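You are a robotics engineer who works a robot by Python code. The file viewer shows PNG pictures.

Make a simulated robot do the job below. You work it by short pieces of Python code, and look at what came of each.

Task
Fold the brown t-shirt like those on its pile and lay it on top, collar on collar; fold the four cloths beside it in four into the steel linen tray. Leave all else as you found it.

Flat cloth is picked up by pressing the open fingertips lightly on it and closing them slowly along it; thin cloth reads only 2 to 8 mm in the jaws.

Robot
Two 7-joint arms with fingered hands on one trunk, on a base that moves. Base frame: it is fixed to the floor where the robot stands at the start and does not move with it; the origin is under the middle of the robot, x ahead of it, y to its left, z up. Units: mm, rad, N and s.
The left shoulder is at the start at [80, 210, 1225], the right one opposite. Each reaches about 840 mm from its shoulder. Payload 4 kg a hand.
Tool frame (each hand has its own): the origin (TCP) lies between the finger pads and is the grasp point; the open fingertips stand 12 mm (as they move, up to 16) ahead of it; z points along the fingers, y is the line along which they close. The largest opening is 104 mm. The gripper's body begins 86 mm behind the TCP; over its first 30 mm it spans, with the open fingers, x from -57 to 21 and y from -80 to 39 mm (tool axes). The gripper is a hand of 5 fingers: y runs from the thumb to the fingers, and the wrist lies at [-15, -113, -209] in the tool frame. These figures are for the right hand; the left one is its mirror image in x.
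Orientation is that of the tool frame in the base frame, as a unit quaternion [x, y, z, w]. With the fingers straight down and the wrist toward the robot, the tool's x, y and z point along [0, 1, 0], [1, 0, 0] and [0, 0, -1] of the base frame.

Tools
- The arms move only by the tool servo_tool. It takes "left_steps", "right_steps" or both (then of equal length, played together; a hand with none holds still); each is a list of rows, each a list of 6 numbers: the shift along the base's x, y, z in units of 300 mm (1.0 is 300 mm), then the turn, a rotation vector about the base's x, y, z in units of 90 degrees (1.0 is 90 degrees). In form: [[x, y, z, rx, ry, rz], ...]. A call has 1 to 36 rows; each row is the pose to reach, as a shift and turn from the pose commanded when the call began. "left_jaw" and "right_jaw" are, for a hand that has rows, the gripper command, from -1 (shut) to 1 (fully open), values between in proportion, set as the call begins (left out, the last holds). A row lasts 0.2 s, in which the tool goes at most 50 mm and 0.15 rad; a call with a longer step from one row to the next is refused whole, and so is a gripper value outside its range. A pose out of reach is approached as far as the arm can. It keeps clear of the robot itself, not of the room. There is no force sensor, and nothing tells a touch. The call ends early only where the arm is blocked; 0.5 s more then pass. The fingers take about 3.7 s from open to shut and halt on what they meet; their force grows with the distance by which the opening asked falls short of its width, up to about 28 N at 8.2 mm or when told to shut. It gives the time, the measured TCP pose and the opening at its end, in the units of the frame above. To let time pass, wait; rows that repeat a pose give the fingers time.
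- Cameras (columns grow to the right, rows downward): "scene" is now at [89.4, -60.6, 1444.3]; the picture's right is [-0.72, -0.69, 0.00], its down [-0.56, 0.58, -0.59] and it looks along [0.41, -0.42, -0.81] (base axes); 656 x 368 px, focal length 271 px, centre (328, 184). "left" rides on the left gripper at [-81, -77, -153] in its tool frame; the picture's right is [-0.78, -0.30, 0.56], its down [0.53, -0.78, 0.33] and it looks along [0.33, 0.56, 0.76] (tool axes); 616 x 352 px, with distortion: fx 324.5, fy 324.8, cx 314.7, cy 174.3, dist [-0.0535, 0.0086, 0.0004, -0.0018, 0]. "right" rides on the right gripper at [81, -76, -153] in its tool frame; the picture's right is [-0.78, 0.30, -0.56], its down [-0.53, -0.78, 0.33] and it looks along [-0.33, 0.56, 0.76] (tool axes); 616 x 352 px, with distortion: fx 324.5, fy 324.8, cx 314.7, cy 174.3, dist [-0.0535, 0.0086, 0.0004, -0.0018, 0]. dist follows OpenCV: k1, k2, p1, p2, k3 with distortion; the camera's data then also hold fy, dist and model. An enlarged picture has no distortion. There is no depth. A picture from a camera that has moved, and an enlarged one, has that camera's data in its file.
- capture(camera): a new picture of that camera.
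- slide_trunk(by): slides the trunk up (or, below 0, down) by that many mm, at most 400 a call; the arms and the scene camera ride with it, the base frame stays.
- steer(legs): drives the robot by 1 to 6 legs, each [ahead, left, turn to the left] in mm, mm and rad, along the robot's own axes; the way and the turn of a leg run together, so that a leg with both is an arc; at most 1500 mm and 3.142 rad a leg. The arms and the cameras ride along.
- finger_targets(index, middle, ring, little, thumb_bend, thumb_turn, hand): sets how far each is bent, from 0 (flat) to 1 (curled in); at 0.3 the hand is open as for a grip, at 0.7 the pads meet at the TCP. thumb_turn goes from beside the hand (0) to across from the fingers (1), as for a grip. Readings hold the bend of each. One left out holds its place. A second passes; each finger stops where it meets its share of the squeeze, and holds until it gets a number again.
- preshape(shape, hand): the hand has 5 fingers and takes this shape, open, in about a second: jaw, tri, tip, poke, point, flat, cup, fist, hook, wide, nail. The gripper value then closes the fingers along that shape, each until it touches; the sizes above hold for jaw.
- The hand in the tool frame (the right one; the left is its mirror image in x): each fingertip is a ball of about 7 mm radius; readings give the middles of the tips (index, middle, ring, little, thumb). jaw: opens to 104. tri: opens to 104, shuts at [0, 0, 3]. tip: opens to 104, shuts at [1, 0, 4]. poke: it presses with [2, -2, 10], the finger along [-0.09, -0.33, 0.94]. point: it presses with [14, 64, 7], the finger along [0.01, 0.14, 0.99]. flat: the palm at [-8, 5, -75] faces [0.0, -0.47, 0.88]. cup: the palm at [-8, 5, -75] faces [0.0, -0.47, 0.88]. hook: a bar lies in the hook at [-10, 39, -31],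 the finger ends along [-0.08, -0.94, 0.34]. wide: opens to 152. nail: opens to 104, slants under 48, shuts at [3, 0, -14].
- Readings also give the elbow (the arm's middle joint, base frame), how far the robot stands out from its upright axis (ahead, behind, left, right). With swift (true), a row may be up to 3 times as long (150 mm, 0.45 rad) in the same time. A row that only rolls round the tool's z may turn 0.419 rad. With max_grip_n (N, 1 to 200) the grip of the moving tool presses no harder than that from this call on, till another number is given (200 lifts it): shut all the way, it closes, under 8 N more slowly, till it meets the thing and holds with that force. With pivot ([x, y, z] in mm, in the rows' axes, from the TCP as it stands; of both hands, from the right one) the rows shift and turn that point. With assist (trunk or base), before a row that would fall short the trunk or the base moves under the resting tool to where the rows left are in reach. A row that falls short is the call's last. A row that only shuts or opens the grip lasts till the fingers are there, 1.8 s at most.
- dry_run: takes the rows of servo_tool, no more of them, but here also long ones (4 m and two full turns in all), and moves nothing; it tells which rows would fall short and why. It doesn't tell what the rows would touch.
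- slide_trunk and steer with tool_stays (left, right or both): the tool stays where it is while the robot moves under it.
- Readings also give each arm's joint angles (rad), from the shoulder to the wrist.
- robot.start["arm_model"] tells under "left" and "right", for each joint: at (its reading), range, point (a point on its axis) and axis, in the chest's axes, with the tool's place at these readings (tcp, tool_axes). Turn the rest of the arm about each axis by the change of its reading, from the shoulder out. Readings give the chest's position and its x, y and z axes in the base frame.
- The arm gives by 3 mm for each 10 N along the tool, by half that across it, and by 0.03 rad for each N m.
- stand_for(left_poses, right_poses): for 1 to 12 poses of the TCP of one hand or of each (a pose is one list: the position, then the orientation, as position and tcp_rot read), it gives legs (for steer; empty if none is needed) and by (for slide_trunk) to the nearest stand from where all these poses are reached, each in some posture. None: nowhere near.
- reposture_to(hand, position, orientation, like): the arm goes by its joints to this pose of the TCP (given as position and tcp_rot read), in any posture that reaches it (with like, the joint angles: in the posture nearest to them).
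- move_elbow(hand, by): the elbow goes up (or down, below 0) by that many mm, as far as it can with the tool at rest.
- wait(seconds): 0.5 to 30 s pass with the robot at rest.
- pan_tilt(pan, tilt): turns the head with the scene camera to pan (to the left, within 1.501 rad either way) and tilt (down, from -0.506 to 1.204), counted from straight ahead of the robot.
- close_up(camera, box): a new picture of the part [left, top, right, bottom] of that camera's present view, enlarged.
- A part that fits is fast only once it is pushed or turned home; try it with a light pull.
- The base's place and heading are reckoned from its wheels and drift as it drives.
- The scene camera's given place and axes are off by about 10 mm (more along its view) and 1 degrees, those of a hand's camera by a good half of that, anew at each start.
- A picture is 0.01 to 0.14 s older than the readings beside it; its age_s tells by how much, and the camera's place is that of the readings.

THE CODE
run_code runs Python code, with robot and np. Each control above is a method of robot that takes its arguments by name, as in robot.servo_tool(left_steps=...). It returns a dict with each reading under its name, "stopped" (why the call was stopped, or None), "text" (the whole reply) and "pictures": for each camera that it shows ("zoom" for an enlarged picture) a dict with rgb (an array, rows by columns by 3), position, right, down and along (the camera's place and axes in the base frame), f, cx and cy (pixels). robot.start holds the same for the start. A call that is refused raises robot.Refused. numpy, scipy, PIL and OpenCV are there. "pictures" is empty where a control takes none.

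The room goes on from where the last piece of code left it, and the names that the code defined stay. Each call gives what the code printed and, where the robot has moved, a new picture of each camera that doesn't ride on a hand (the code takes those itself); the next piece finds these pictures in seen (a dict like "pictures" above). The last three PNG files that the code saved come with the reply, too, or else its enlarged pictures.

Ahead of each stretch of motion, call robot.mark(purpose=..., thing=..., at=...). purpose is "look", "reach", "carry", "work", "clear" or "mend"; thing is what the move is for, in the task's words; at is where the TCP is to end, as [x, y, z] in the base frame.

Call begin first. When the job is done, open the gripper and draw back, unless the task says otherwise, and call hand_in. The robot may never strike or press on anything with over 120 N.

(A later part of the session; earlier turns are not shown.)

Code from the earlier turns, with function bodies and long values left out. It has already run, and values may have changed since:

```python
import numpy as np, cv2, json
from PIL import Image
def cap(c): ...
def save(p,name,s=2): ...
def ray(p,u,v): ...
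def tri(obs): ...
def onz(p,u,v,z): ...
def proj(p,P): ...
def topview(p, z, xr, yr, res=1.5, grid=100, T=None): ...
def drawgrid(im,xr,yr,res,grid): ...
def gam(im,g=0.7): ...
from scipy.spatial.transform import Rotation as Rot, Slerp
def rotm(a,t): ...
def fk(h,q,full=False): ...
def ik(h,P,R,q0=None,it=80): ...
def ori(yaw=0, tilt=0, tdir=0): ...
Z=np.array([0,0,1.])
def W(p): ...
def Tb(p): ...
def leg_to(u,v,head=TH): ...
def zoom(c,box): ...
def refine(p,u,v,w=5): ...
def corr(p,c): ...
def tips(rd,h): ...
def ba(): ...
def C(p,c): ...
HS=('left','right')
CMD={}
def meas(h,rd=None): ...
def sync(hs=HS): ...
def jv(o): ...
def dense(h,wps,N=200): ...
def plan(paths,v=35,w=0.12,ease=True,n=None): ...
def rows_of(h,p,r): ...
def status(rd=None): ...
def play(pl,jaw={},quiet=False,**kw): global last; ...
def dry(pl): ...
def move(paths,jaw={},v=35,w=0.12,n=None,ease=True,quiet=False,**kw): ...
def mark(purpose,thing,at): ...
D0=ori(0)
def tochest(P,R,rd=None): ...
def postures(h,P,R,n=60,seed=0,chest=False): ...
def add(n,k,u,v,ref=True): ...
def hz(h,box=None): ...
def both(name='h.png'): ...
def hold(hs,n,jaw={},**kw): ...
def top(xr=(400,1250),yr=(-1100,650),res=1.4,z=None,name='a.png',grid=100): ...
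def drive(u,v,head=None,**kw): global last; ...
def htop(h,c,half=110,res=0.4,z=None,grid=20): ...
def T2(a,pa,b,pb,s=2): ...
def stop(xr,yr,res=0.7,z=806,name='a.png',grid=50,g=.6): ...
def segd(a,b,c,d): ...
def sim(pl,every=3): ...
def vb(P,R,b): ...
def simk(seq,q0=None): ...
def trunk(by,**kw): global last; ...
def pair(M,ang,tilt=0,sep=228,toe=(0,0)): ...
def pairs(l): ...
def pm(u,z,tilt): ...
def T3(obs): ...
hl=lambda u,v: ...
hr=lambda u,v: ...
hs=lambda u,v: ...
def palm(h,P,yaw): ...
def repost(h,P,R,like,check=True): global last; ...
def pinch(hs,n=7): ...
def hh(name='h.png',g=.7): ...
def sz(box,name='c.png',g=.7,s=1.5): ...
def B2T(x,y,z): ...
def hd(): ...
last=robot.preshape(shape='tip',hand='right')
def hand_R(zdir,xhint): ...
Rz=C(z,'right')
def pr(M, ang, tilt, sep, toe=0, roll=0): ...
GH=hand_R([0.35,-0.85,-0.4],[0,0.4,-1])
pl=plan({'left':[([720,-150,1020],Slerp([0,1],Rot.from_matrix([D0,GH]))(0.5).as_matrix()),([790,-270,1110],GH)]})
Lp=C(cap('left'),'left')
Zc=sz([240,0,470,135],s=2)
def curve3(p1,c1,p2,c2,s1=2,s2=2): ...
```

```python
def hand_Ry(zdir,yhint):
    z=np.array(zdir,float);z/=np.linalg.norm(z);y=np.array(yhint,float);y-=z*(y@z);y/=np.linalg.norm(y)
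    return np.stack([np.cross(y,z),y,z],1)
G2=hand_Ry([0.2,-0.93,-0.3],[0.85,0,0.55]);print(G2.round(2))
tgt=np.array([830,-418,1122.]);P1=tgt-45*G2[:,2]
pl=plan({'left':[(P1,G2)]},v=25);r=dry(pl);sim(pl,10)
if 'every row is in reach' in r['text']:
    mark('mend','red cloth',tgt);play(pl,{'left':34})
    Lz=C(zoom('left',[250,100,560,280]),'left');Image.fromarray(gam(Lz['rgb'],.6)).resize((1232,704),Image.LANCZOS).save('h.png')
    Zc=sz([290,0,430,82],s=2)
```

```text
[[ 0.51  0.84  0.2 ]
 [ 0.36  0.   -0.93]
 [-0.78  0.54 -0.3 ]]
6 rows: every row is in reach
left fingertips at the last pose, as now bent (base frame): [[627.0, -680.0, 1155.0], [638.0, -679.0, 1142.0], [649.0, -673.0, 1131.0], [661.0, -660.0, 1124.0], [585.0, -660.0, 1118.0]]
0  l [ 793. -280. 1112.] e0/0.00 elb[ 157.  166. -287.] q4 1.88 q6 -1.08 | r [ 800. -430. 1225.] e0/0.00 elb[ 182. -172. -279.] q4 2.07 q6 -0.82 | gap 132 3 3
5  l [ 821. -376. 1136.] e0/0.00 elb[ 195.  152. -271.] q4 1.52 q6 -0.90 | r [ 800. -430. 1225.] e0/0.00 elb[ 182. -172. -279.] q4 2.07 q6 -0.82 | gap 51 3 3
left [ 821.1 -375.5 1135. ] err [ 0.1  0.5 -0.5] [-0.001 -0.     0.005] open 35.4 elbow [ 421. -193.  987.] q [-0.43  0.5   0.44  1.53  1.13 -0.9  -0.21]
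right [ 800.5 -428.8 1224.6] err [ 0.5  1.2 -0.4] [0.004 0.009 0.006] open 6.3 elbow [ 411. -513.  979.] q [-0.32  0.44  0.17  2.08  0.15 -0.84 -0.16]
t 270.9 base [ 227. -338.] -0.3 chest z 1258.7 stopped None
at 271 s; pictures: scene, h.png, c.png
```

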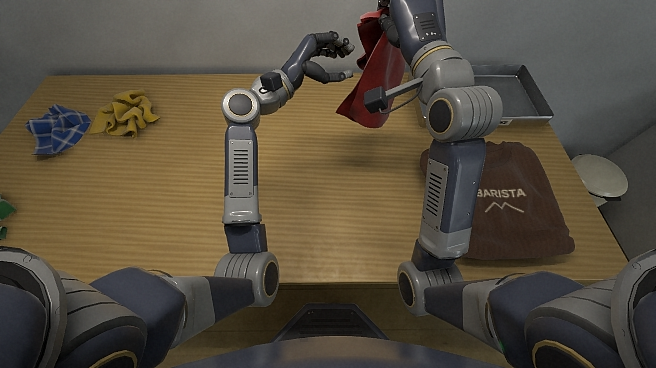

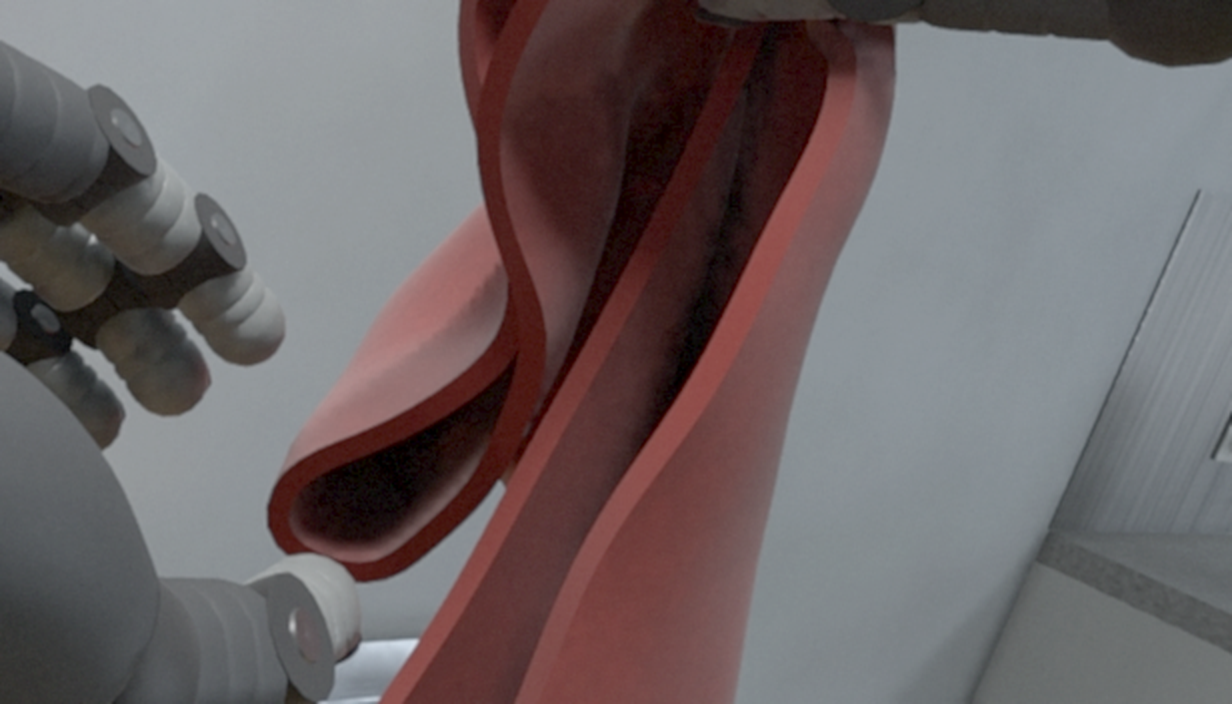

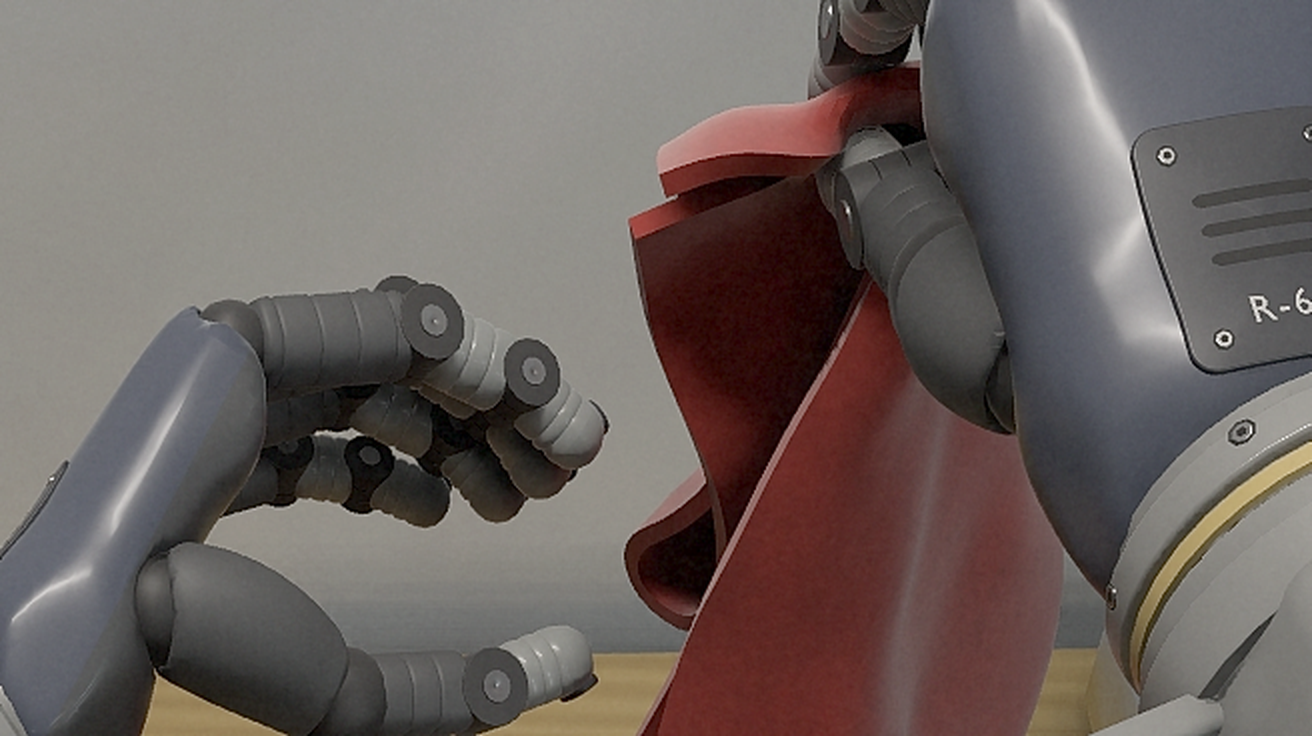

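```python
lz=[(440,400),(370,440),(300,475),(280,515),(300,548),(360,570),(420,545),(480,480),(520,410)]
print('loop vs scene');curve3(Lz,lz,Zc,[(705,478),(670,512),(637,540),(632,570),(655,605),(690,622)])
print('loop vs Lp');curve3(Lz,lz,Lp,[(1060,405),(1020,417),(960,420),(925,418),(907,435),(920,455),(960,468),(1010,455),(1050,430),(1062,400)])
print('free');curve3(Lz,[(620,300),(550,430),(490,540),(400,690)],Lp,[(1180,350),(1100,415),(1000,480),(900,535),(800,568),(740,592),(698,620)])
print(Tb(tips(last,'left')).round(0))
print('tips by cams',T3([(Lz,245/2,325/2),(Zc,572/2,438/2)]),T3([(Lz,315/2,600/2),(Zc,565/2,657/2)]))
```

```text
loop vs scene
(440, 400) [([810.3, -401.3, 1152.3], 0.0)]
(370, 440) [([818.3, -397.3, 1141.7], 0.0)]
(300, 475) [([831.7, -397.0, 1129.2], 0.0)]
(280, 515) [([833.9, -397.3, 1120.4], 0.0)]
(300, 548) [([831.1, -401.7, 1115.5], 0.0)]
(360, 570) [([823.2, -409.3, 1115.6], 0.0)]
(420, 545) [([807.2, -404.2, 1128.9], 0.0)]
(480, 480) [([791.7, -394.5, 1147.4], 0.1)]
(520, 410) [([786.6, -391.7, 1160.1], 0.0)]
loop vs Lp
(440, 400) [([817.0, -408.4, 1150.1], 0.1), ([766.4, -355.1, 1167.1], 0.1)]
(370, 440) [([823.1, -401.9, 1139.9], 0.1), ([762.6, -343.9, 1163.7], 0.0)]
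(300, 475) [([832.4, -397.6, 1128.8], 0.0), ([765.5, -339.3, 1158.3], 0.0)]
(280, 515) [([827.0, -391.4, 1123.8], 0.0), ([786.8, -356.6, 1143.5], 0.1)]
(300, 548) [([857.8, -426.1, 1101.8], 0.5)]
(360, 570) [([1008.8, -597.1, 1011.2], 0.2), ([846.1, -432.5, 1102.5], 0.2)]
(420, 545) [([1163.7, -795.2, 940.6], 0.3), ([817.7, -415.7, 1123.2], 0.1)]
(480, 480) [([957.6, -587.8, 1075.0], 0.4), ([809.0, -414.6, 1139.7], 0.1)]
(520, 410) [([870.9, -492.0, 1131.5], 0.0), ([805.7, -414.2, 1153.5], 0.1)]
free
(620, 300) [([812.5, -437.7, 1172.9], 0.1)]
(550, 430) [([807.9, -426.1, 1150.0], 0.3)]
(490, 540) [([804.0, -416.2, 1131.6], 0.2)]
(400, 690) [([804.1, -407.5, 1104.4], 0.0)]
[[ 839. -381. 1151.]
 [ 847. -375. 1139.]
 [ 855. -366. 1127.]
 [ 864. -349. 1120.]
 [ 800. -378. 1121.]]
tips by cams (array([ 837. , -380.6, 1152.7]), [0.2, 0.2]) (array([ 800.1, -379.5, 1123.4]), [0.3, 0.3])
at 271 s; pictures: none, as the robot has not moved
```

```python
move({'left':[[832,-403,1120],[834,-422,1120],[830,-431,1127]]},v=14,quiet=True)
a=gam(zoom('left',[250,100,560,280])['rgb'],.6)
pinch(['left'],7);status()
b=gam(zoom('left',[250,100,560,280])['rgb'],.6)
Image.fromarray(np.hstack([a,b])).save('h.png')
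Zc=sz([290,0,430,82],s=2)
```

```text
left tips [-6.0, 5.5, 5.1] [11.6, 2.8, 5.3] [0.3, -13.3, 4.3]
left [ 829.9 -430.9 1126.8] err [-0.1  0.1 -0.2] [-0.001  0.001  0.007] open 0.0 elbow [ 424. -207.  992.] q [-0.52  0.54  0.39  1.44  1.09 -0.76 -0.23]
right [ 800.4 -428.9 1224.7] err [ 0.4  1.1 -0.3] [0.004 0.009 0.006] open 6.3 elbow [ 411. -513.  979.] q [-0.32  0.44  0.17  2.08  0.15 -0.84 -0.16]
t 274.6 base [ 227. -338.] -0.3 chest z 1258.7 stopped None
at 275 s; pictures: scene, h.png, c.png
```

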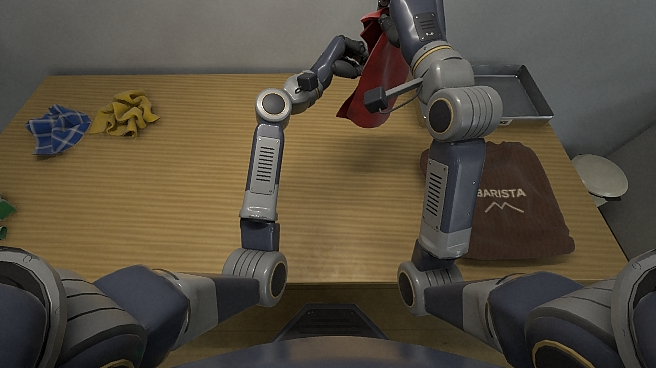

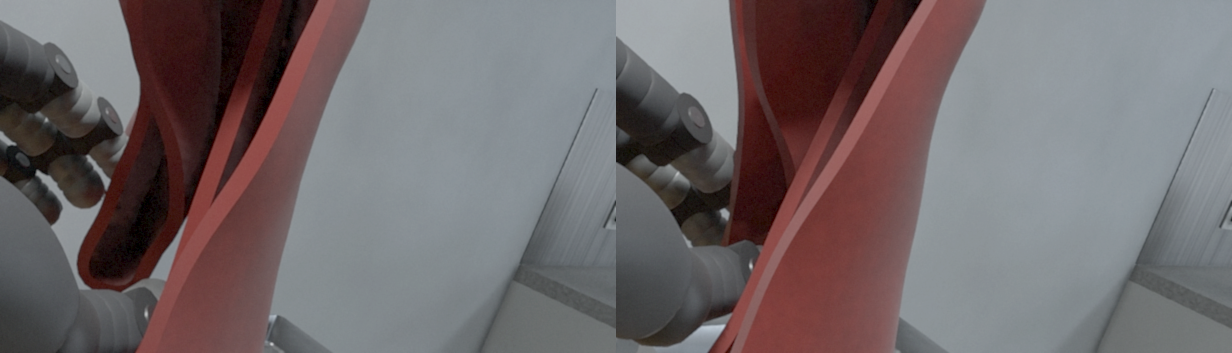

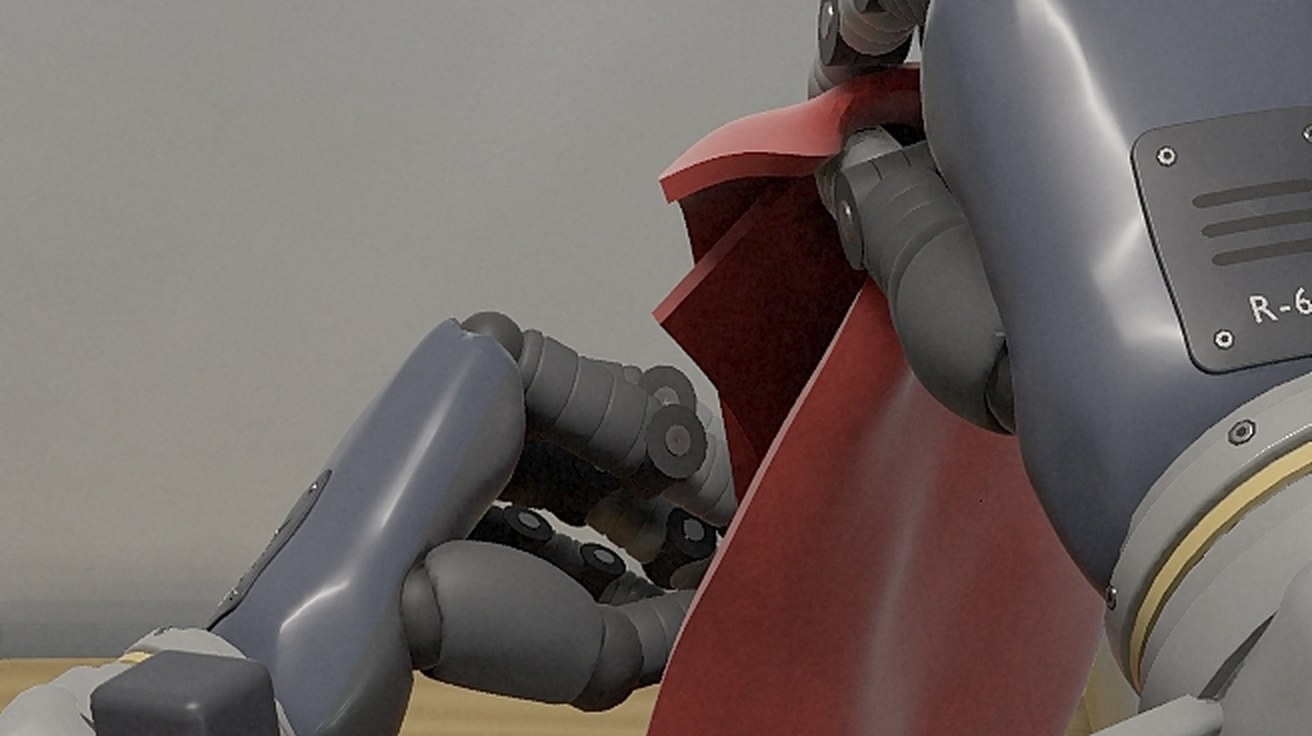

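```python
RL=hand_Ry([0.35,-0.35,-0.85],[0.95,0,0.3]);RR=hand_Ry([0.35,0.68,-0.65],[0.95,0,0.3])
def mid(A,B,s=.5): return Slerp([0,1],Rot.from_matrix([A,B]))(s).as_matrix()
pl=plan({'left':[([830,-345,1140],mid(CMD['left'][1],RL)),([800,-280,1175],RL)],'right':[([800,-425,1205],mid(CMD['right'][1],RR)),([800,-400,1160],RR)]},v=25,w=.1)
r=dry(pl);sim(pl,2)
print(np.linalg.norm(pl['left'][0]-pl['right'][0],axis=1).round(0))
```

```text
10 rows: every row is in reach
left fingertips at the last pose, as now bent (base frame): [[629.0, -579.0, 1174.0], [634.0, -567.0, 1169.0], [639.0, -548.0, 1165.0], [647.0, -530.0, 1172.0], [618.0, -569.0, 1168.0]]
right fingertips at the last pose, as now bent (base frame): [[598.0, -687.0, 1165.0], [545.0, -715.0, 1191.0], [537.0, -729.0, 1184.0], [532.0, -739.0, 1179.0], [585.0, -682.0, 1161.0]]
0  l [ 830. -422. 1127.] e0/0.00 elb[ 197.  136. -266.] q4 1.46 q6 -0.79 | r [ 800. -430. 1224.] e0/0.00 elb[ 186. -171. -278.] q4 2.07 q6 -0.87 | gap 46 3 3
2  l [ 830. -383. 1132.] e0/0.00 elb[ 203.  141. -264.] q4 1.60 q6 -0.93 | r [ 800. -428. 1217.] e0/0.00 elb[ 203. -166. -270.] q4 2.06 q6 -1.03 | gap 45 3 3
4  l [ 830. -345. 1140.] e0/0.00 elb[ 220.  140. -255.] q4 1.70 q6 -1.12 | r [ 800. -425. 1205.] e0/0.00 elb[ 217. -162. -262.] q4 2.02 q6 -1.17 | gap 51 3 3
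6  l [ 821. -312. 1153.] e0/0.00 elb[ 240.  138. -242.] q4 1.79 q6 -1.33 | r [ 800. -416. 1187.] e0/0.00 elb[ 224. -160. -258.] q4 1.97 q6 -1.27 | gap 56 3 3
8  l [ 804. -285. 1171.] e0/0.00 elb[ 261.  134. -226.] q4 1.86 q6 -1.54 | r [ 800. -403. 1165.] e0/0.00 elb[ 223. -157. -258.] q4 1.91 q6 -1.32 | gap 62 3 3
9  l [ 800. -280. 1175.] e0/0.00 elb[ 265.  134. -222.] q4 1.87 q6 -1.58 | r [ 800. -400. 1160.] e0/0.00 elb[ 223. -157. -258.] q4 1.89 q6 -1.32 | gap 65 3 3
[102. 101. 101. 103. 107. 111. 112. 115. 118. 121.]
at 277 s; pictures: scene
```

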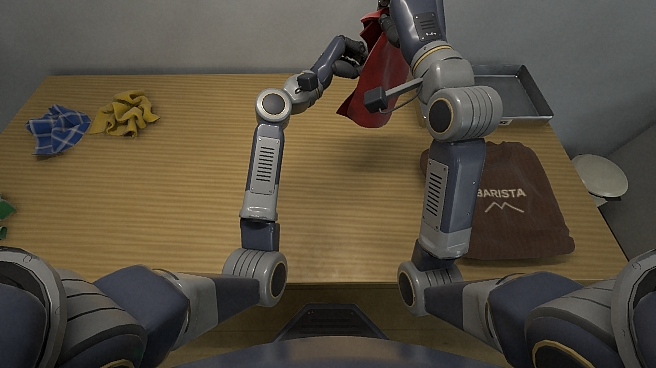

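```python
mark('work','red cloth',[800,-280,1175]);play(pl)
hh();Zc=sz([230,0,450,160],s=2)
```

```text
left [ 800.  -280.1 1174.7] err [ 0.  -0.1 -0.3] [-0.003 -0.002 -0.001] open 0.0 elbow [ 494. -206. 1036.] q [-0.36  0.8   0.2   1.88  0.01 -1.59  0.23]
right [ 800.4 -398.7 1159.9] err [ 0.4  1.3 -0.1] [ 0.     0.007 -0.002] open 6.2 elbow [ 452. -498. 1001.] q [-0.3   0.6   0.34  1.89  0.43 -1.33  0.29]
t 279.4 base [ 227. -338.] -0.3 chest z 1258.7 stopped None
at 280 s; pictures: scene, h.png, c.png
```

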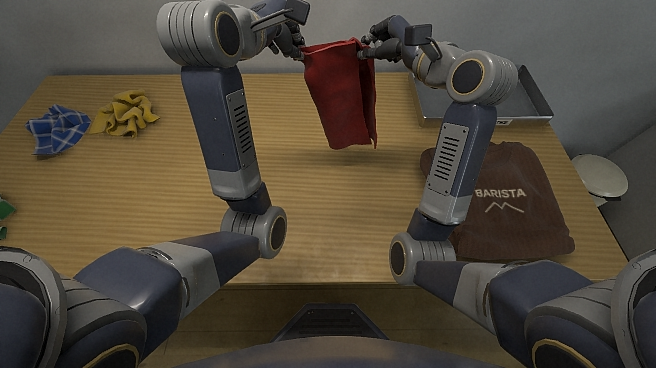

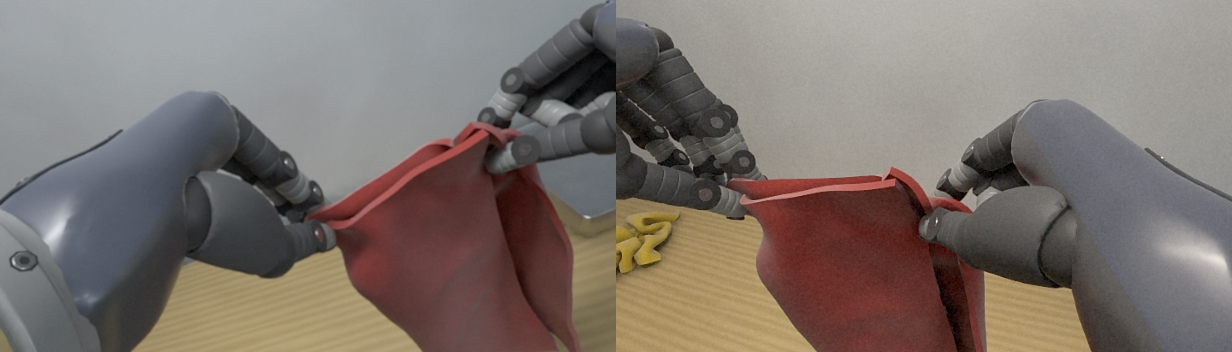

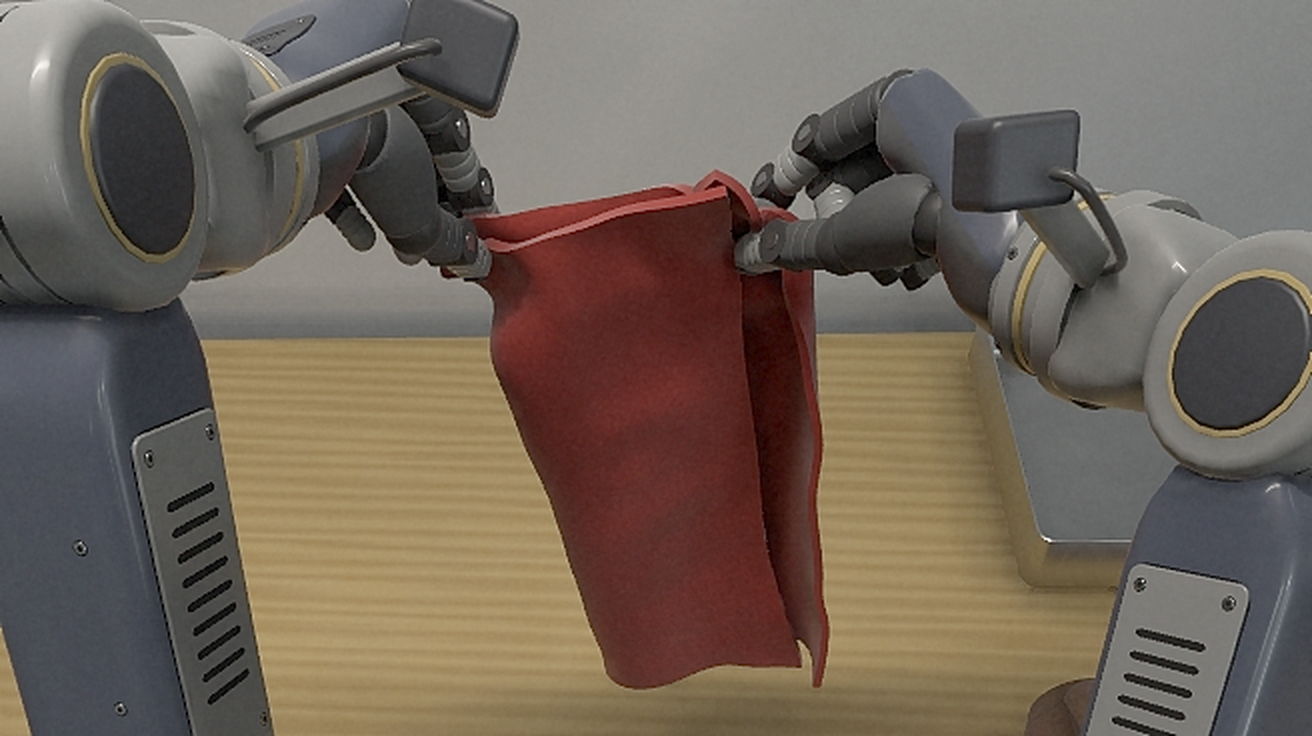

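```python
Zc=sz([310,25,420,160],s=2)
Lz=C(zoom('left',[300,90,616,352]),'left');Rz=C(zoom('right',[100,130,420,352]),'right')
Image.fromarray(gam(Lz['rgb'],.6)).resize((1232,704),Image.LANCZOS).save('h.png');Image.fromarray(gam(Rz['rgb'],.6)).resize((1232,704),Image.LANCZOS).save('a.png')
```

```text
at 282 s; pictures: c.png, h.png, a.png
```

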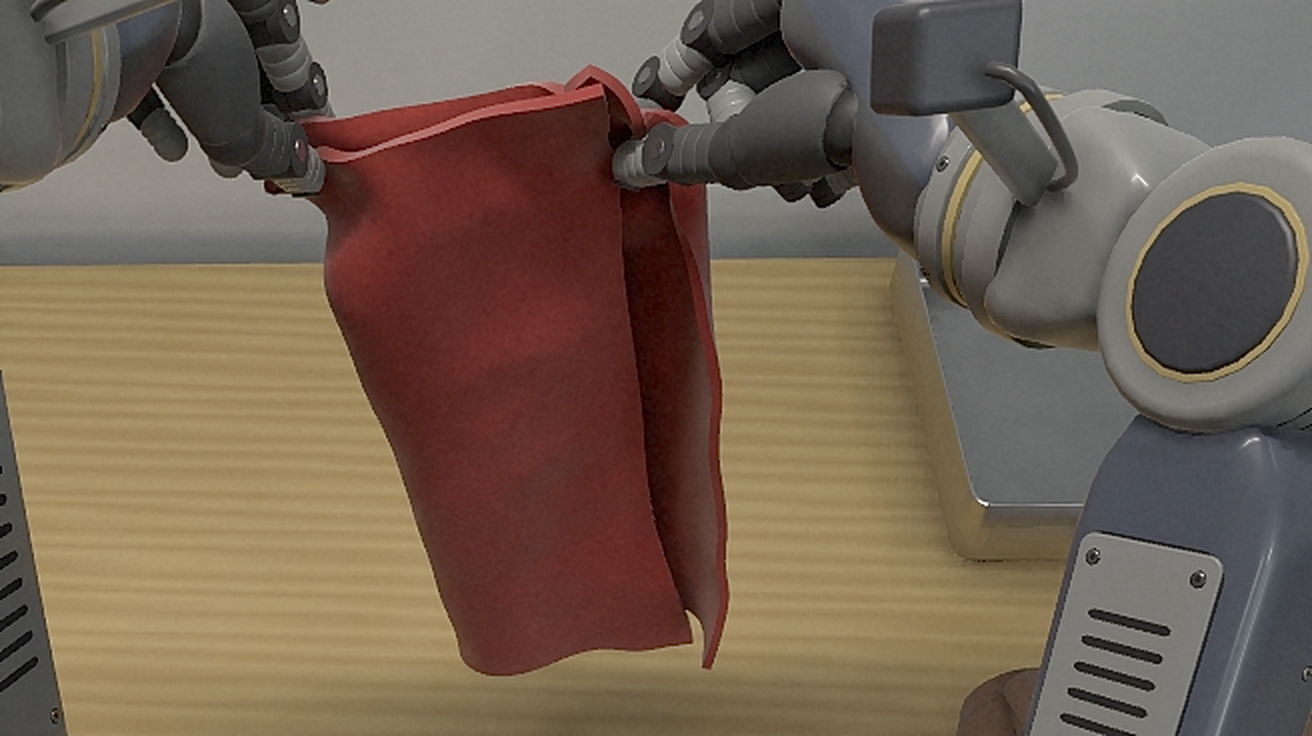

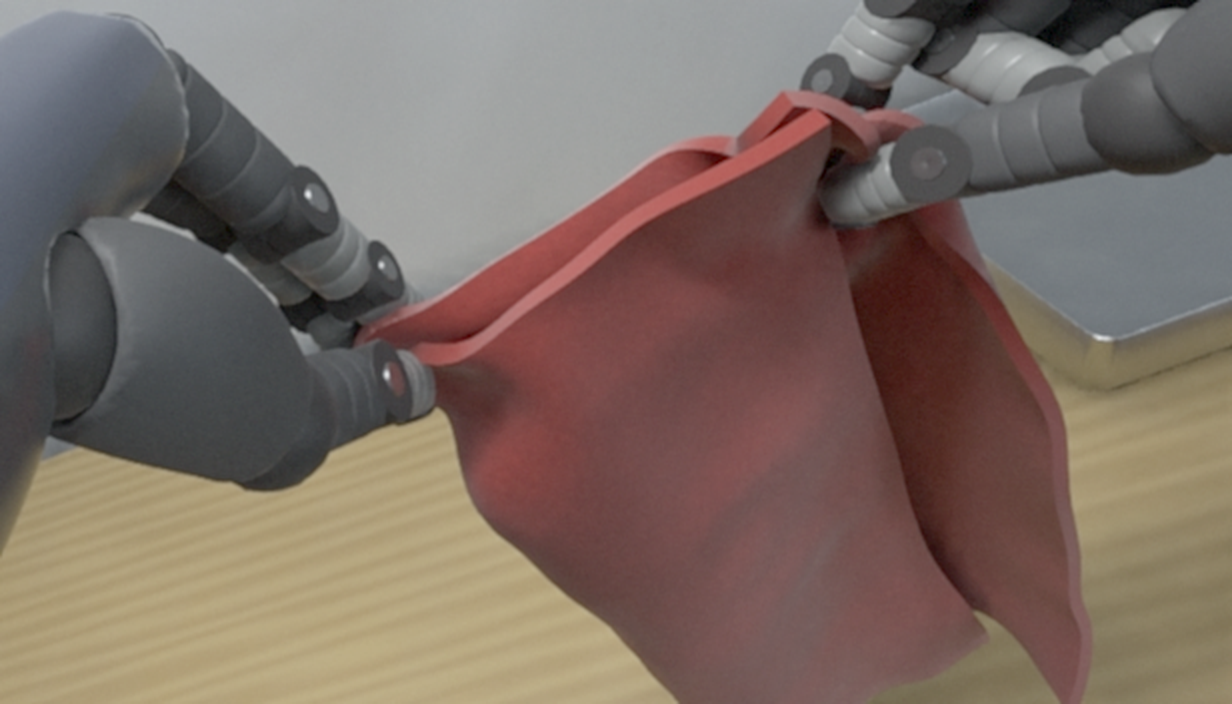

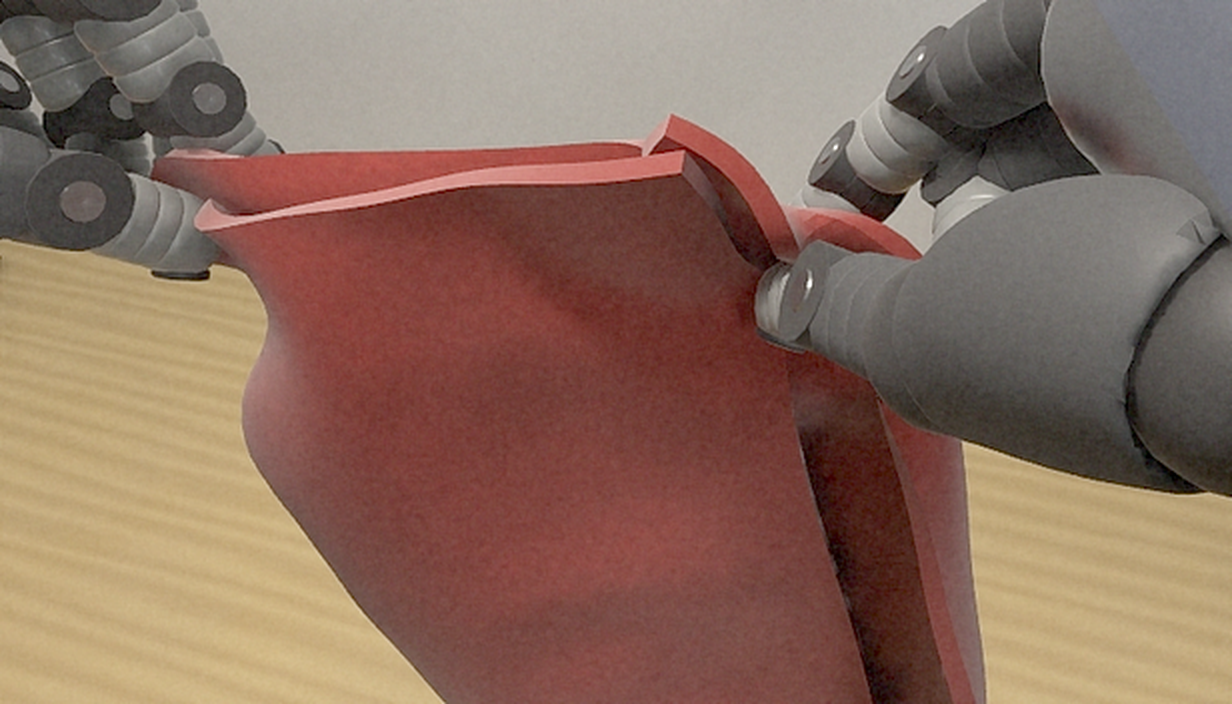

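```python
print('Bnear',T3([(Zc,693/2,642/2),(Lz,988/2,640/2)]),'Bfar',T3([(Zc,708/2,667/2),(Lz,1073/2,715/2)]))
print('Anear',T3([(Zc,604/2,90/2),(Lz,828/2,118/2),(Rz,683/2,160/2)]),'Afar',T3([(Zc,590/2,70/2),(Lz,790/2,97/2),(Rz,670/2,120/2)]))
curve3(Lz,[(930,230),(990,310),(1050,410),(1070,520),(1082,640)],Zc,[(670,190),(690,260),(712,370),(718,470),(720,600),(708,667)])
curve3(Lz,[(850,290),(880,400),(915,520),(960,590)],Zc,[(620,190),(628,330),(645,470),(665,560),(693,642)])
Lf=C(cap('left'),'left');Rf=C(cap('right'),'right')
for u in (780,800,820):
    o,d=ray(Zc,480/2,672/2);o=Tb(o);d=Tb(d);print(o+d*(u-o[0])/d[0])
```

```text
Bnear (array([ 806.7, -456.8,  893. ]), [1.1, 1.1]) Bfar (array([ 766.8, -455.3,  921.2]), [1.0, 1.0])
Anear (array([ 794.1, -384.8, 1194.5]), [0.3, 0.6, 0.9]) Afar (array([ 800.4, -380.6, 1197.7]), [0.5, 0.3, 0.8])
(930, 230) [([803.2, -415.9, 1142.4], 0.1)]
(990, 310) [([792.3, -424.7, 1120.0], 0.2)]
(1050, 410) [([781.2, -435.1, 1087.5], 0.1)]
(1070, 520) [([777.0, -444.6, 1037.0], 0.2)]
(1082, 640) [([772.6, -456.0, 964.3], 0.0)]
(850, 290) [([807.2, -398.1, 1127.1], 0.1)]
(880, 400) [([803.8, -404.9, 1082.5], 0.0)]
(915, 520) [([804.5, -419.1, 1010.8], 0.1)]
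(960, 590) [([794.2, -429.5, 976.0], 0.0)]
[ 780.    -346.721  901.65 ]
[ 800.    -347.121  876.109]
[ 820.    -347.52   850.569]
at 285 s; pictures: none, as the robot has not moved
```

```python
RR2=hand_Ry([0.25,0.95,-0.18],[0.97,-0.2,0.2]);print(RR2.round(2))
pl=plan({'left':[([860,-260,1140],RL)],'right':[([860,-385,1108],RR2)]},v=22,w=.1)
r=dry(pl);sim(pl,3)
if 'every row is in reach' in r['text']:
    mark('work','red cloth',[860,-385,1108]);play(pl);hh();Zc=sz([270,30,450,170],s=2)
```

```text
[[-0.15  0.96  0.25]
 [ 0.22 -0.21  0.95]
 [ 0.96  0.2  -0.18]]
7 rows: every row is in reach
left fingertips at the last pose, as now bent (base frame): [[690.0, -584.0, 1140.0], [697.0, -572.0, 1134.0], [702.0, -553.0, 1130.0], [710.0, -535.0, 1137.0], [681.0, -573.0, 1132.0]]
right fingertips at the last pose, as now bent (base frame): [[659.0, -698.0, 1112.0], [607.0, -736.0, 1109.0], [601.0, -744.0, 1095.0], [597.0, -750.0, 1084.0], [647.0, -692.0, 1108.0]]
0  l [ 804. -279. 1172.] e0/0.00 elb[ 266.  136. -223.] q4 1.86 q6 -1.57 | r [ 804. -399. 1156.] e0/0.00 elb[ 220. -158. -260.] q4 1.87 q6 -1.29 | gap 65 3 3
3  l [ 836. -268. 1154.] e0/0.00 elb[ 267.  143. -224.] q4 1.75 q6 -1.46 | r [ 836. -391. 1129.] e0/0.00 elb[ 205. -159. -268.] q4 1.66 q6 -1.08 | gap 69 3 3
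6  l [ 860. -260. 1140.] e0/0.00 elb[ 270.  148. -223.] q4 1.66 q6 -1.38 | r [ 860. -385. 1108.] e0/0.00 elb[ 203. -156. -268.] q4 1.46 q6 -0.96 | gap 73 3 3
left [ 860.1 -260.2 1139.1] err [ 0.1 -0.2 -0.9] [-0.001 -0.001 -0.004] open 0.0 elbow [ 498. -193. 1034.] q [-0.29  0.79  0.24  1.67  0.09 -1.38  0.14]
right [ 859.9 -383.4 1107.1] err [-0.1  1.6 -0.9] [0.    0.002 0.006] open 6.0 elbow [ 430. -499.  990.] q [-0.33  0.52  0.51  1.46  1.03 -0.96  0.17]
t 286.9 base [ 227. -338.] -0.3 chest z 1258.7 stopped None
at 287 s; pictures: scene, h.png, c.png
```

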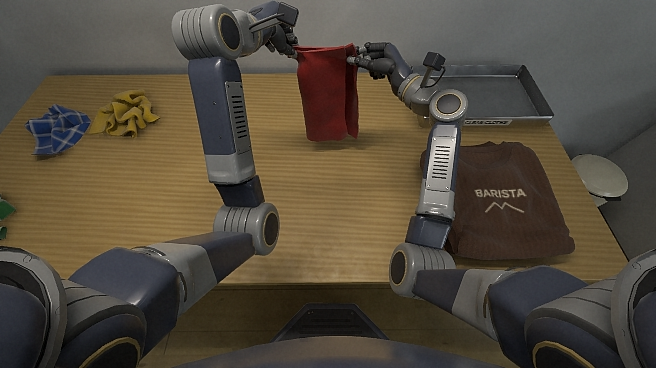

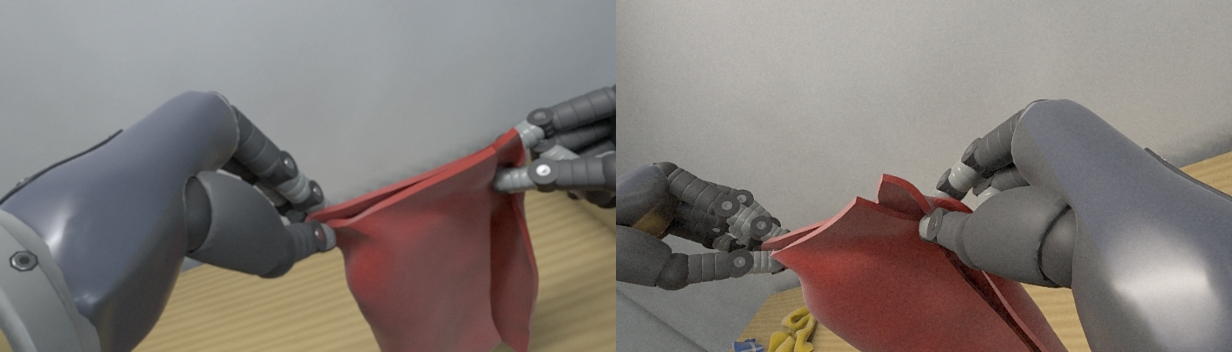

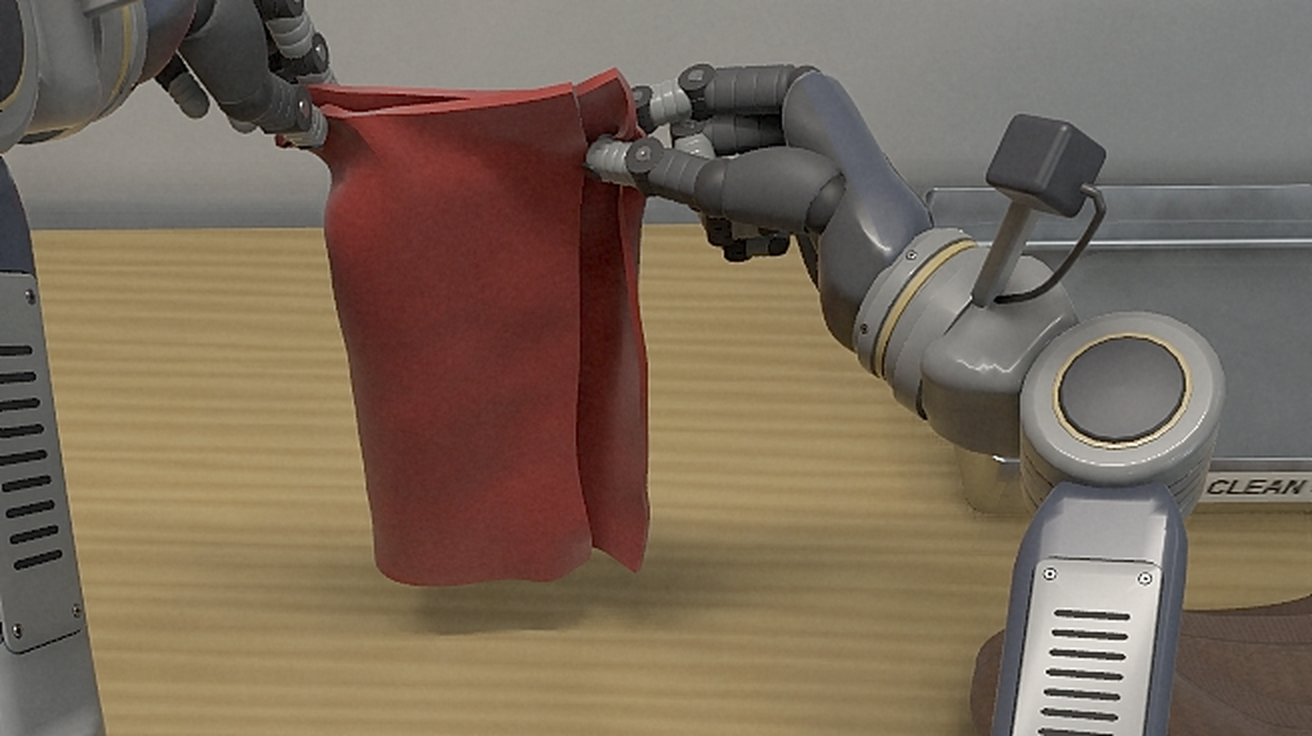

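```python
RL3=hand_Ry([0.45,-0.25,-0.85],[0.9,0,0.45]);RR3=hand_Ry([0.42,0.62,-0.66],[0.9,-0.15,0.4])
Lp_=[[865,-258,1097],[815,-254,1068],[715,-247,968],[635,-241,888],[578,-238,832]]
Rp_=[[865,-383,1067],[822,-379,1042],[730,-372,952],[658,-366,880],[606,-363,834]]
ss=[0,0.05,0.3,0.7,1]
pl=plan({'left':[(p,mid(RL,RL3,s)) for p,s in zip(Lp_,ss)],'right':[(p,mid(RR2,RR3,s)) for p,s in zip(Rp_,ss)]},v=26,w=.1)
r=dry(pl);sim(pl,4)
```

```text
20 rows: every row is in reach
left fingertips at the last pose, as now bent (base frame): [[440.0, -454.0, 832.0], [446.0, -441.0, 827.0], [451.0, -421.0, 825.0], [458.0, -404.0, 834.0], [432.0, -443.0, 823.0]]
right fingertips at the last pose, as now bent (base frame): [[433.0, -577.0, 840.0], [378.0, -600.0, 866.0], [369.0, -614.0, 860.0], [362.0, -624.0, 854.0], [421.0, -573.0, 835.0]]
0  l [ 863. -260. 1129.] e0/0.00 elb[ 264.  150. -228.] q4 1.65 q6 -1.35 | r [ 863. -385. 1097.] e0/0.00 elb[ 201. -158. -269.] q4 1.43 q6 -0.94 | gap 73 3 3
4  l [ 816. -254. 1069.] e0/0.00 elb[ 198.  165. -272.] q4 1.83 q6 -1.25 | r [ 823. -379. 1043.] e0/0.00 elb[ 147. -169. -289.] q4 1.50 q6 -0.85 | gap 72 3 3
8  l [ 748. -249. 1004.] e0/0.00 elb[  95.  199. -300.] q4 2.01 q6 -1.05 | r [ 761. -374.  984.] e0/0.00 elb[  70. -203. -300.] q4 1.62 q6 -0.67 | gap 71 3 3
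12  l [ 682. -244.  935.] e0/0.00 elb[ -10.  248. -285.] q4 2.07 q6 -0.69 | r [ 701. -369.  922.] e0/0.00 elb[   5. -249. -288.] q4 1.69 q6 -0.39 | gap 71 3 3
16  l [ 615. -240.  868.] e0/0.00 elb[ -92.  261. -243.] q4 2.00 q6 -0.30 | r [ 640. -365.  864.] e0/0.00 elb[ -46. -270. -267.] q4 1.72 q6 -0.12 | gap 72 3 3
19  l [ 578. -238.  832.] e0/0.00 elb[-127.  234. -219.] q4 1.90 q6 -0.06 | r [ 606. -363.  834.] e0/0.00 elb[ -89. -214. -250.] q4 1.70 q6 -0.19 | gap 61 4 4
at 288 s; pictures: scene
```

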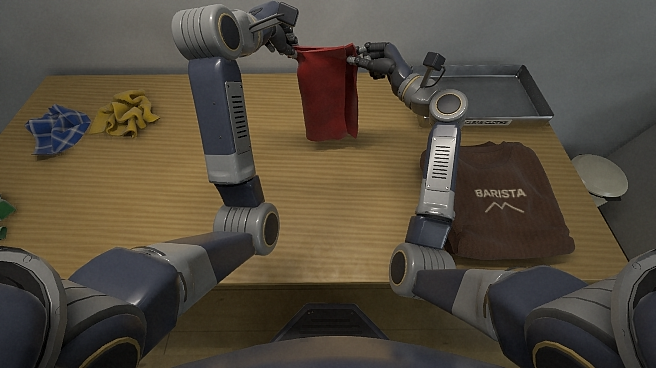

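```python
RL3=hand_Ry([0.3,-0.25,-0.92],[0.95,0,0.3]);RR3=hand_Ry([0.25,0.58,-0.77],[0.95,-0.15,0.2])
Lp_=[[895,-258,1100],[848,-254,1068],[748,-247,968],[668,-241,888],[611,-238,832]]
Rp_=[[895,-383,1070],[855,-379,1042],[763,-372,952],[691,-366,880],[639,-363,834]]
pl=plan({'left':[(p,mid(RL,RL3,s)) for p,s in zip(Lp_,ss)],'right':[(p,mid(RR2,RR3,s)) for p,s in zip(Rp_,ss)]},v=26,w=.1)
r=dry(pl);sim(pl,30)
if 'every row is in reach' in r['text']:
    mark('work','red cloth',Lp_[-1]);play(pl);hh();Zc=sz([250,90,430,260],s=2)
```

```text
20 rows: every row is in reach
left fingertips at the last pose, as now bent (base frame): [[471.0, -466.0, 831.0], [476.0, -453.0, 826.0], [481.0, -434.0, 825.0], [489.0, -417.0, 833.0], [461.0, -455.0, 825.0]]
right fingertips at the last pose, as now bent (base frame): [[465.0, -591.0, 836.0], [417.0, -614.0, 873.0], [406.0, -628.0, 868.0], [399.0, -638.0, 864.0], [451.0, -586.0, 834.0]]
0  l [ 872. -260. 1132.] e0/0.00 elb[ 271.  149. -222.] q4 1.61 q6 -1.34 | r [ 872. -385. 1100.] e0/0.00 elb[ 210. -156. -265.] q4 1.39 q6 -0.94 | gap 73 3 3
19  l [ 611. -238.  832.] e0/0.00 elb[ -73.  267. -254.] q4 1.94 q6 -0.46 | r [ 639. -363.  834.] e0/0.00 elb[ -30. -253. -276.] q4 1.78 q6 -0.40 | gap 59 4 4
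left [ 610.6 -238.8  832.3] err [-0.4 -0.8  0.3] [-0.005 -0.005 -0.005] open 0.0 elbow [ 156.  -74. 1006.] q [-0.36 -0.5   0.04  1.94 -0.14 -0.45  0.48]
right [ 638.2 -360.5  834.4] err [-0.8  2.5  0.4] [ 0.003 -0.001  0.001] open 6.0 elbow [ 198. -592.  982.] q [-0.36 -0.33 -0.03  1.78  0.13 -0.39  0.61]
t 292.7 base [ 227. -338.] -0.3 chest z 1259.3 stopped None
at 293 s; pictures: scene, h.png, c.png
```

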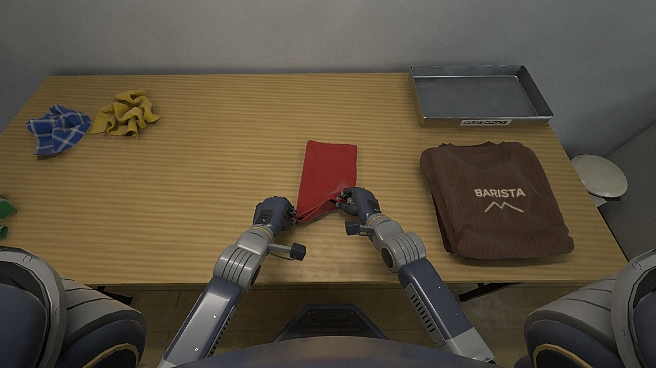

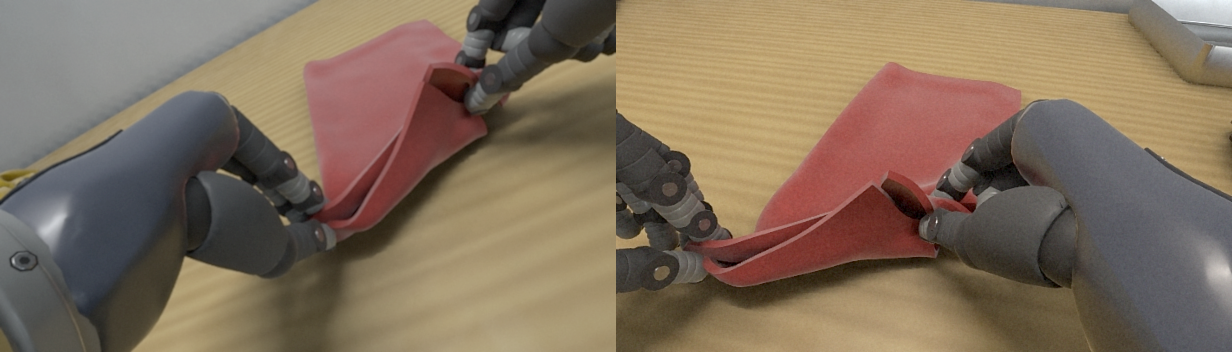

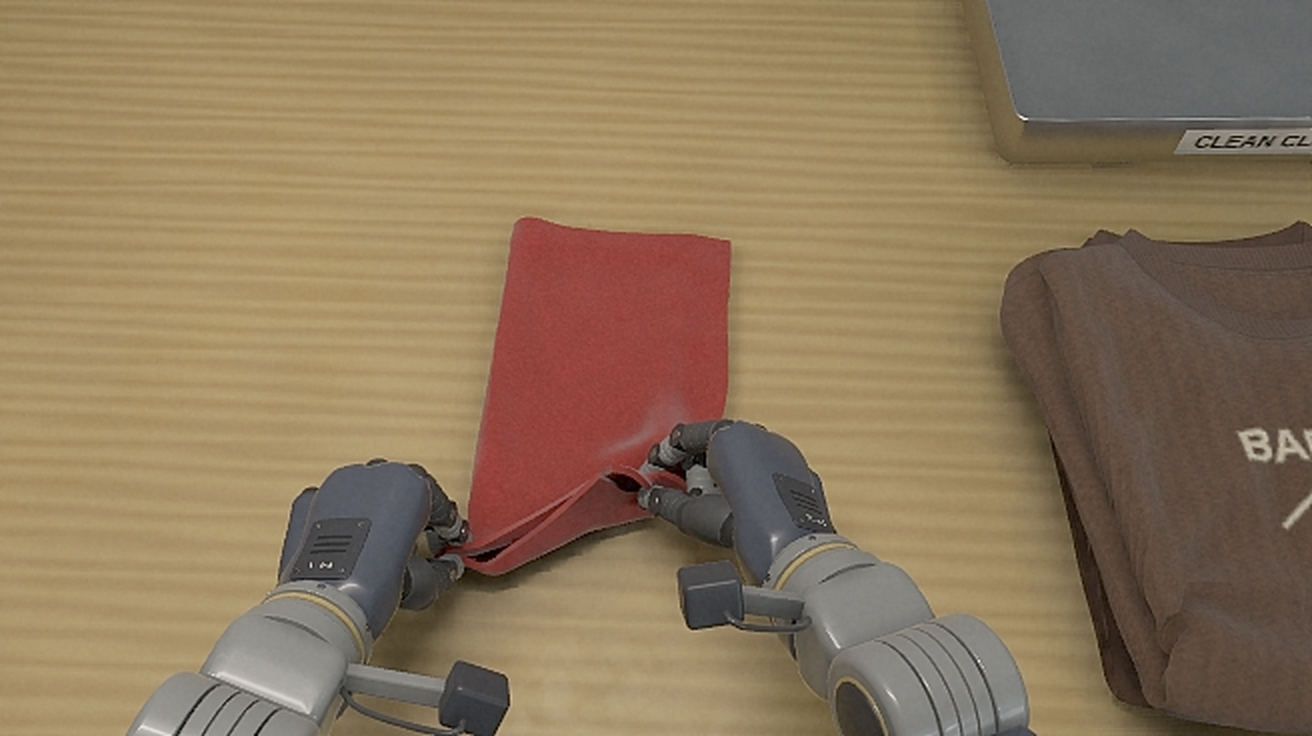

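```python
RR4=rotm(Z,np.radians(22))@RR3
pl=plan({'left':[[600,-238,828]],'right':[([600,-372,830],RR4)]},v=16,w=.1)
r=dry(pl);sim(pl,30)
if 'every row is in reach' in r['text']:
    play(pl,quiet=True);a=hz('right')
    mark('clear','red cloth',[585,-215,870])
    hold(HS,5,{'left':36,'right':36},quiet=True)
    Image.fromarray(np.hstack([a,hz('right')])).save('a.png');hh();Zc=sz([250,90,430,260],s=2)
```

```text
5 rows: every row is in reach
left fingertips at the last pose, as now bent (base frame): [[461.0, -462.0, 827.0], [465.0, -448.0, 822.0], [471.0, -430.0, 821.0], [478.0, -413.0, 829.0], [451.0, -451.0, 821.0]]
right fingertips at the last pose, as now bent (base frame): [[427.0, -576.0, 832.0], [392.0, -616.0, 869.0], [387.0, -633.0, 864.0], [383.0, -645.0, 860.0], [413.0, -577.0, 830.0]]
0  l [ 610. -238.  832.] e0/0.00 elb[ -72.  266. -255.] q4 1.93 q6 -0.46 | r [ 634. -364.  834.] e0/0.00 elb[ -28. -260. -276.] q4 1.78 q6 -0.40 | gap 64 4 4
4  l [ 600. -238.  828.] e0/0.00 elb[ -81.  266. -249.] q4 1.94 q6 -0.43 | r [ 600. -372.  830.] e0/0.00 elb[  -9. -318. -266.] q4 1.75 q6 -0.54 | gap 78 3 3
at 296 s; pictures: scene, a.png, h.png, c.png
```

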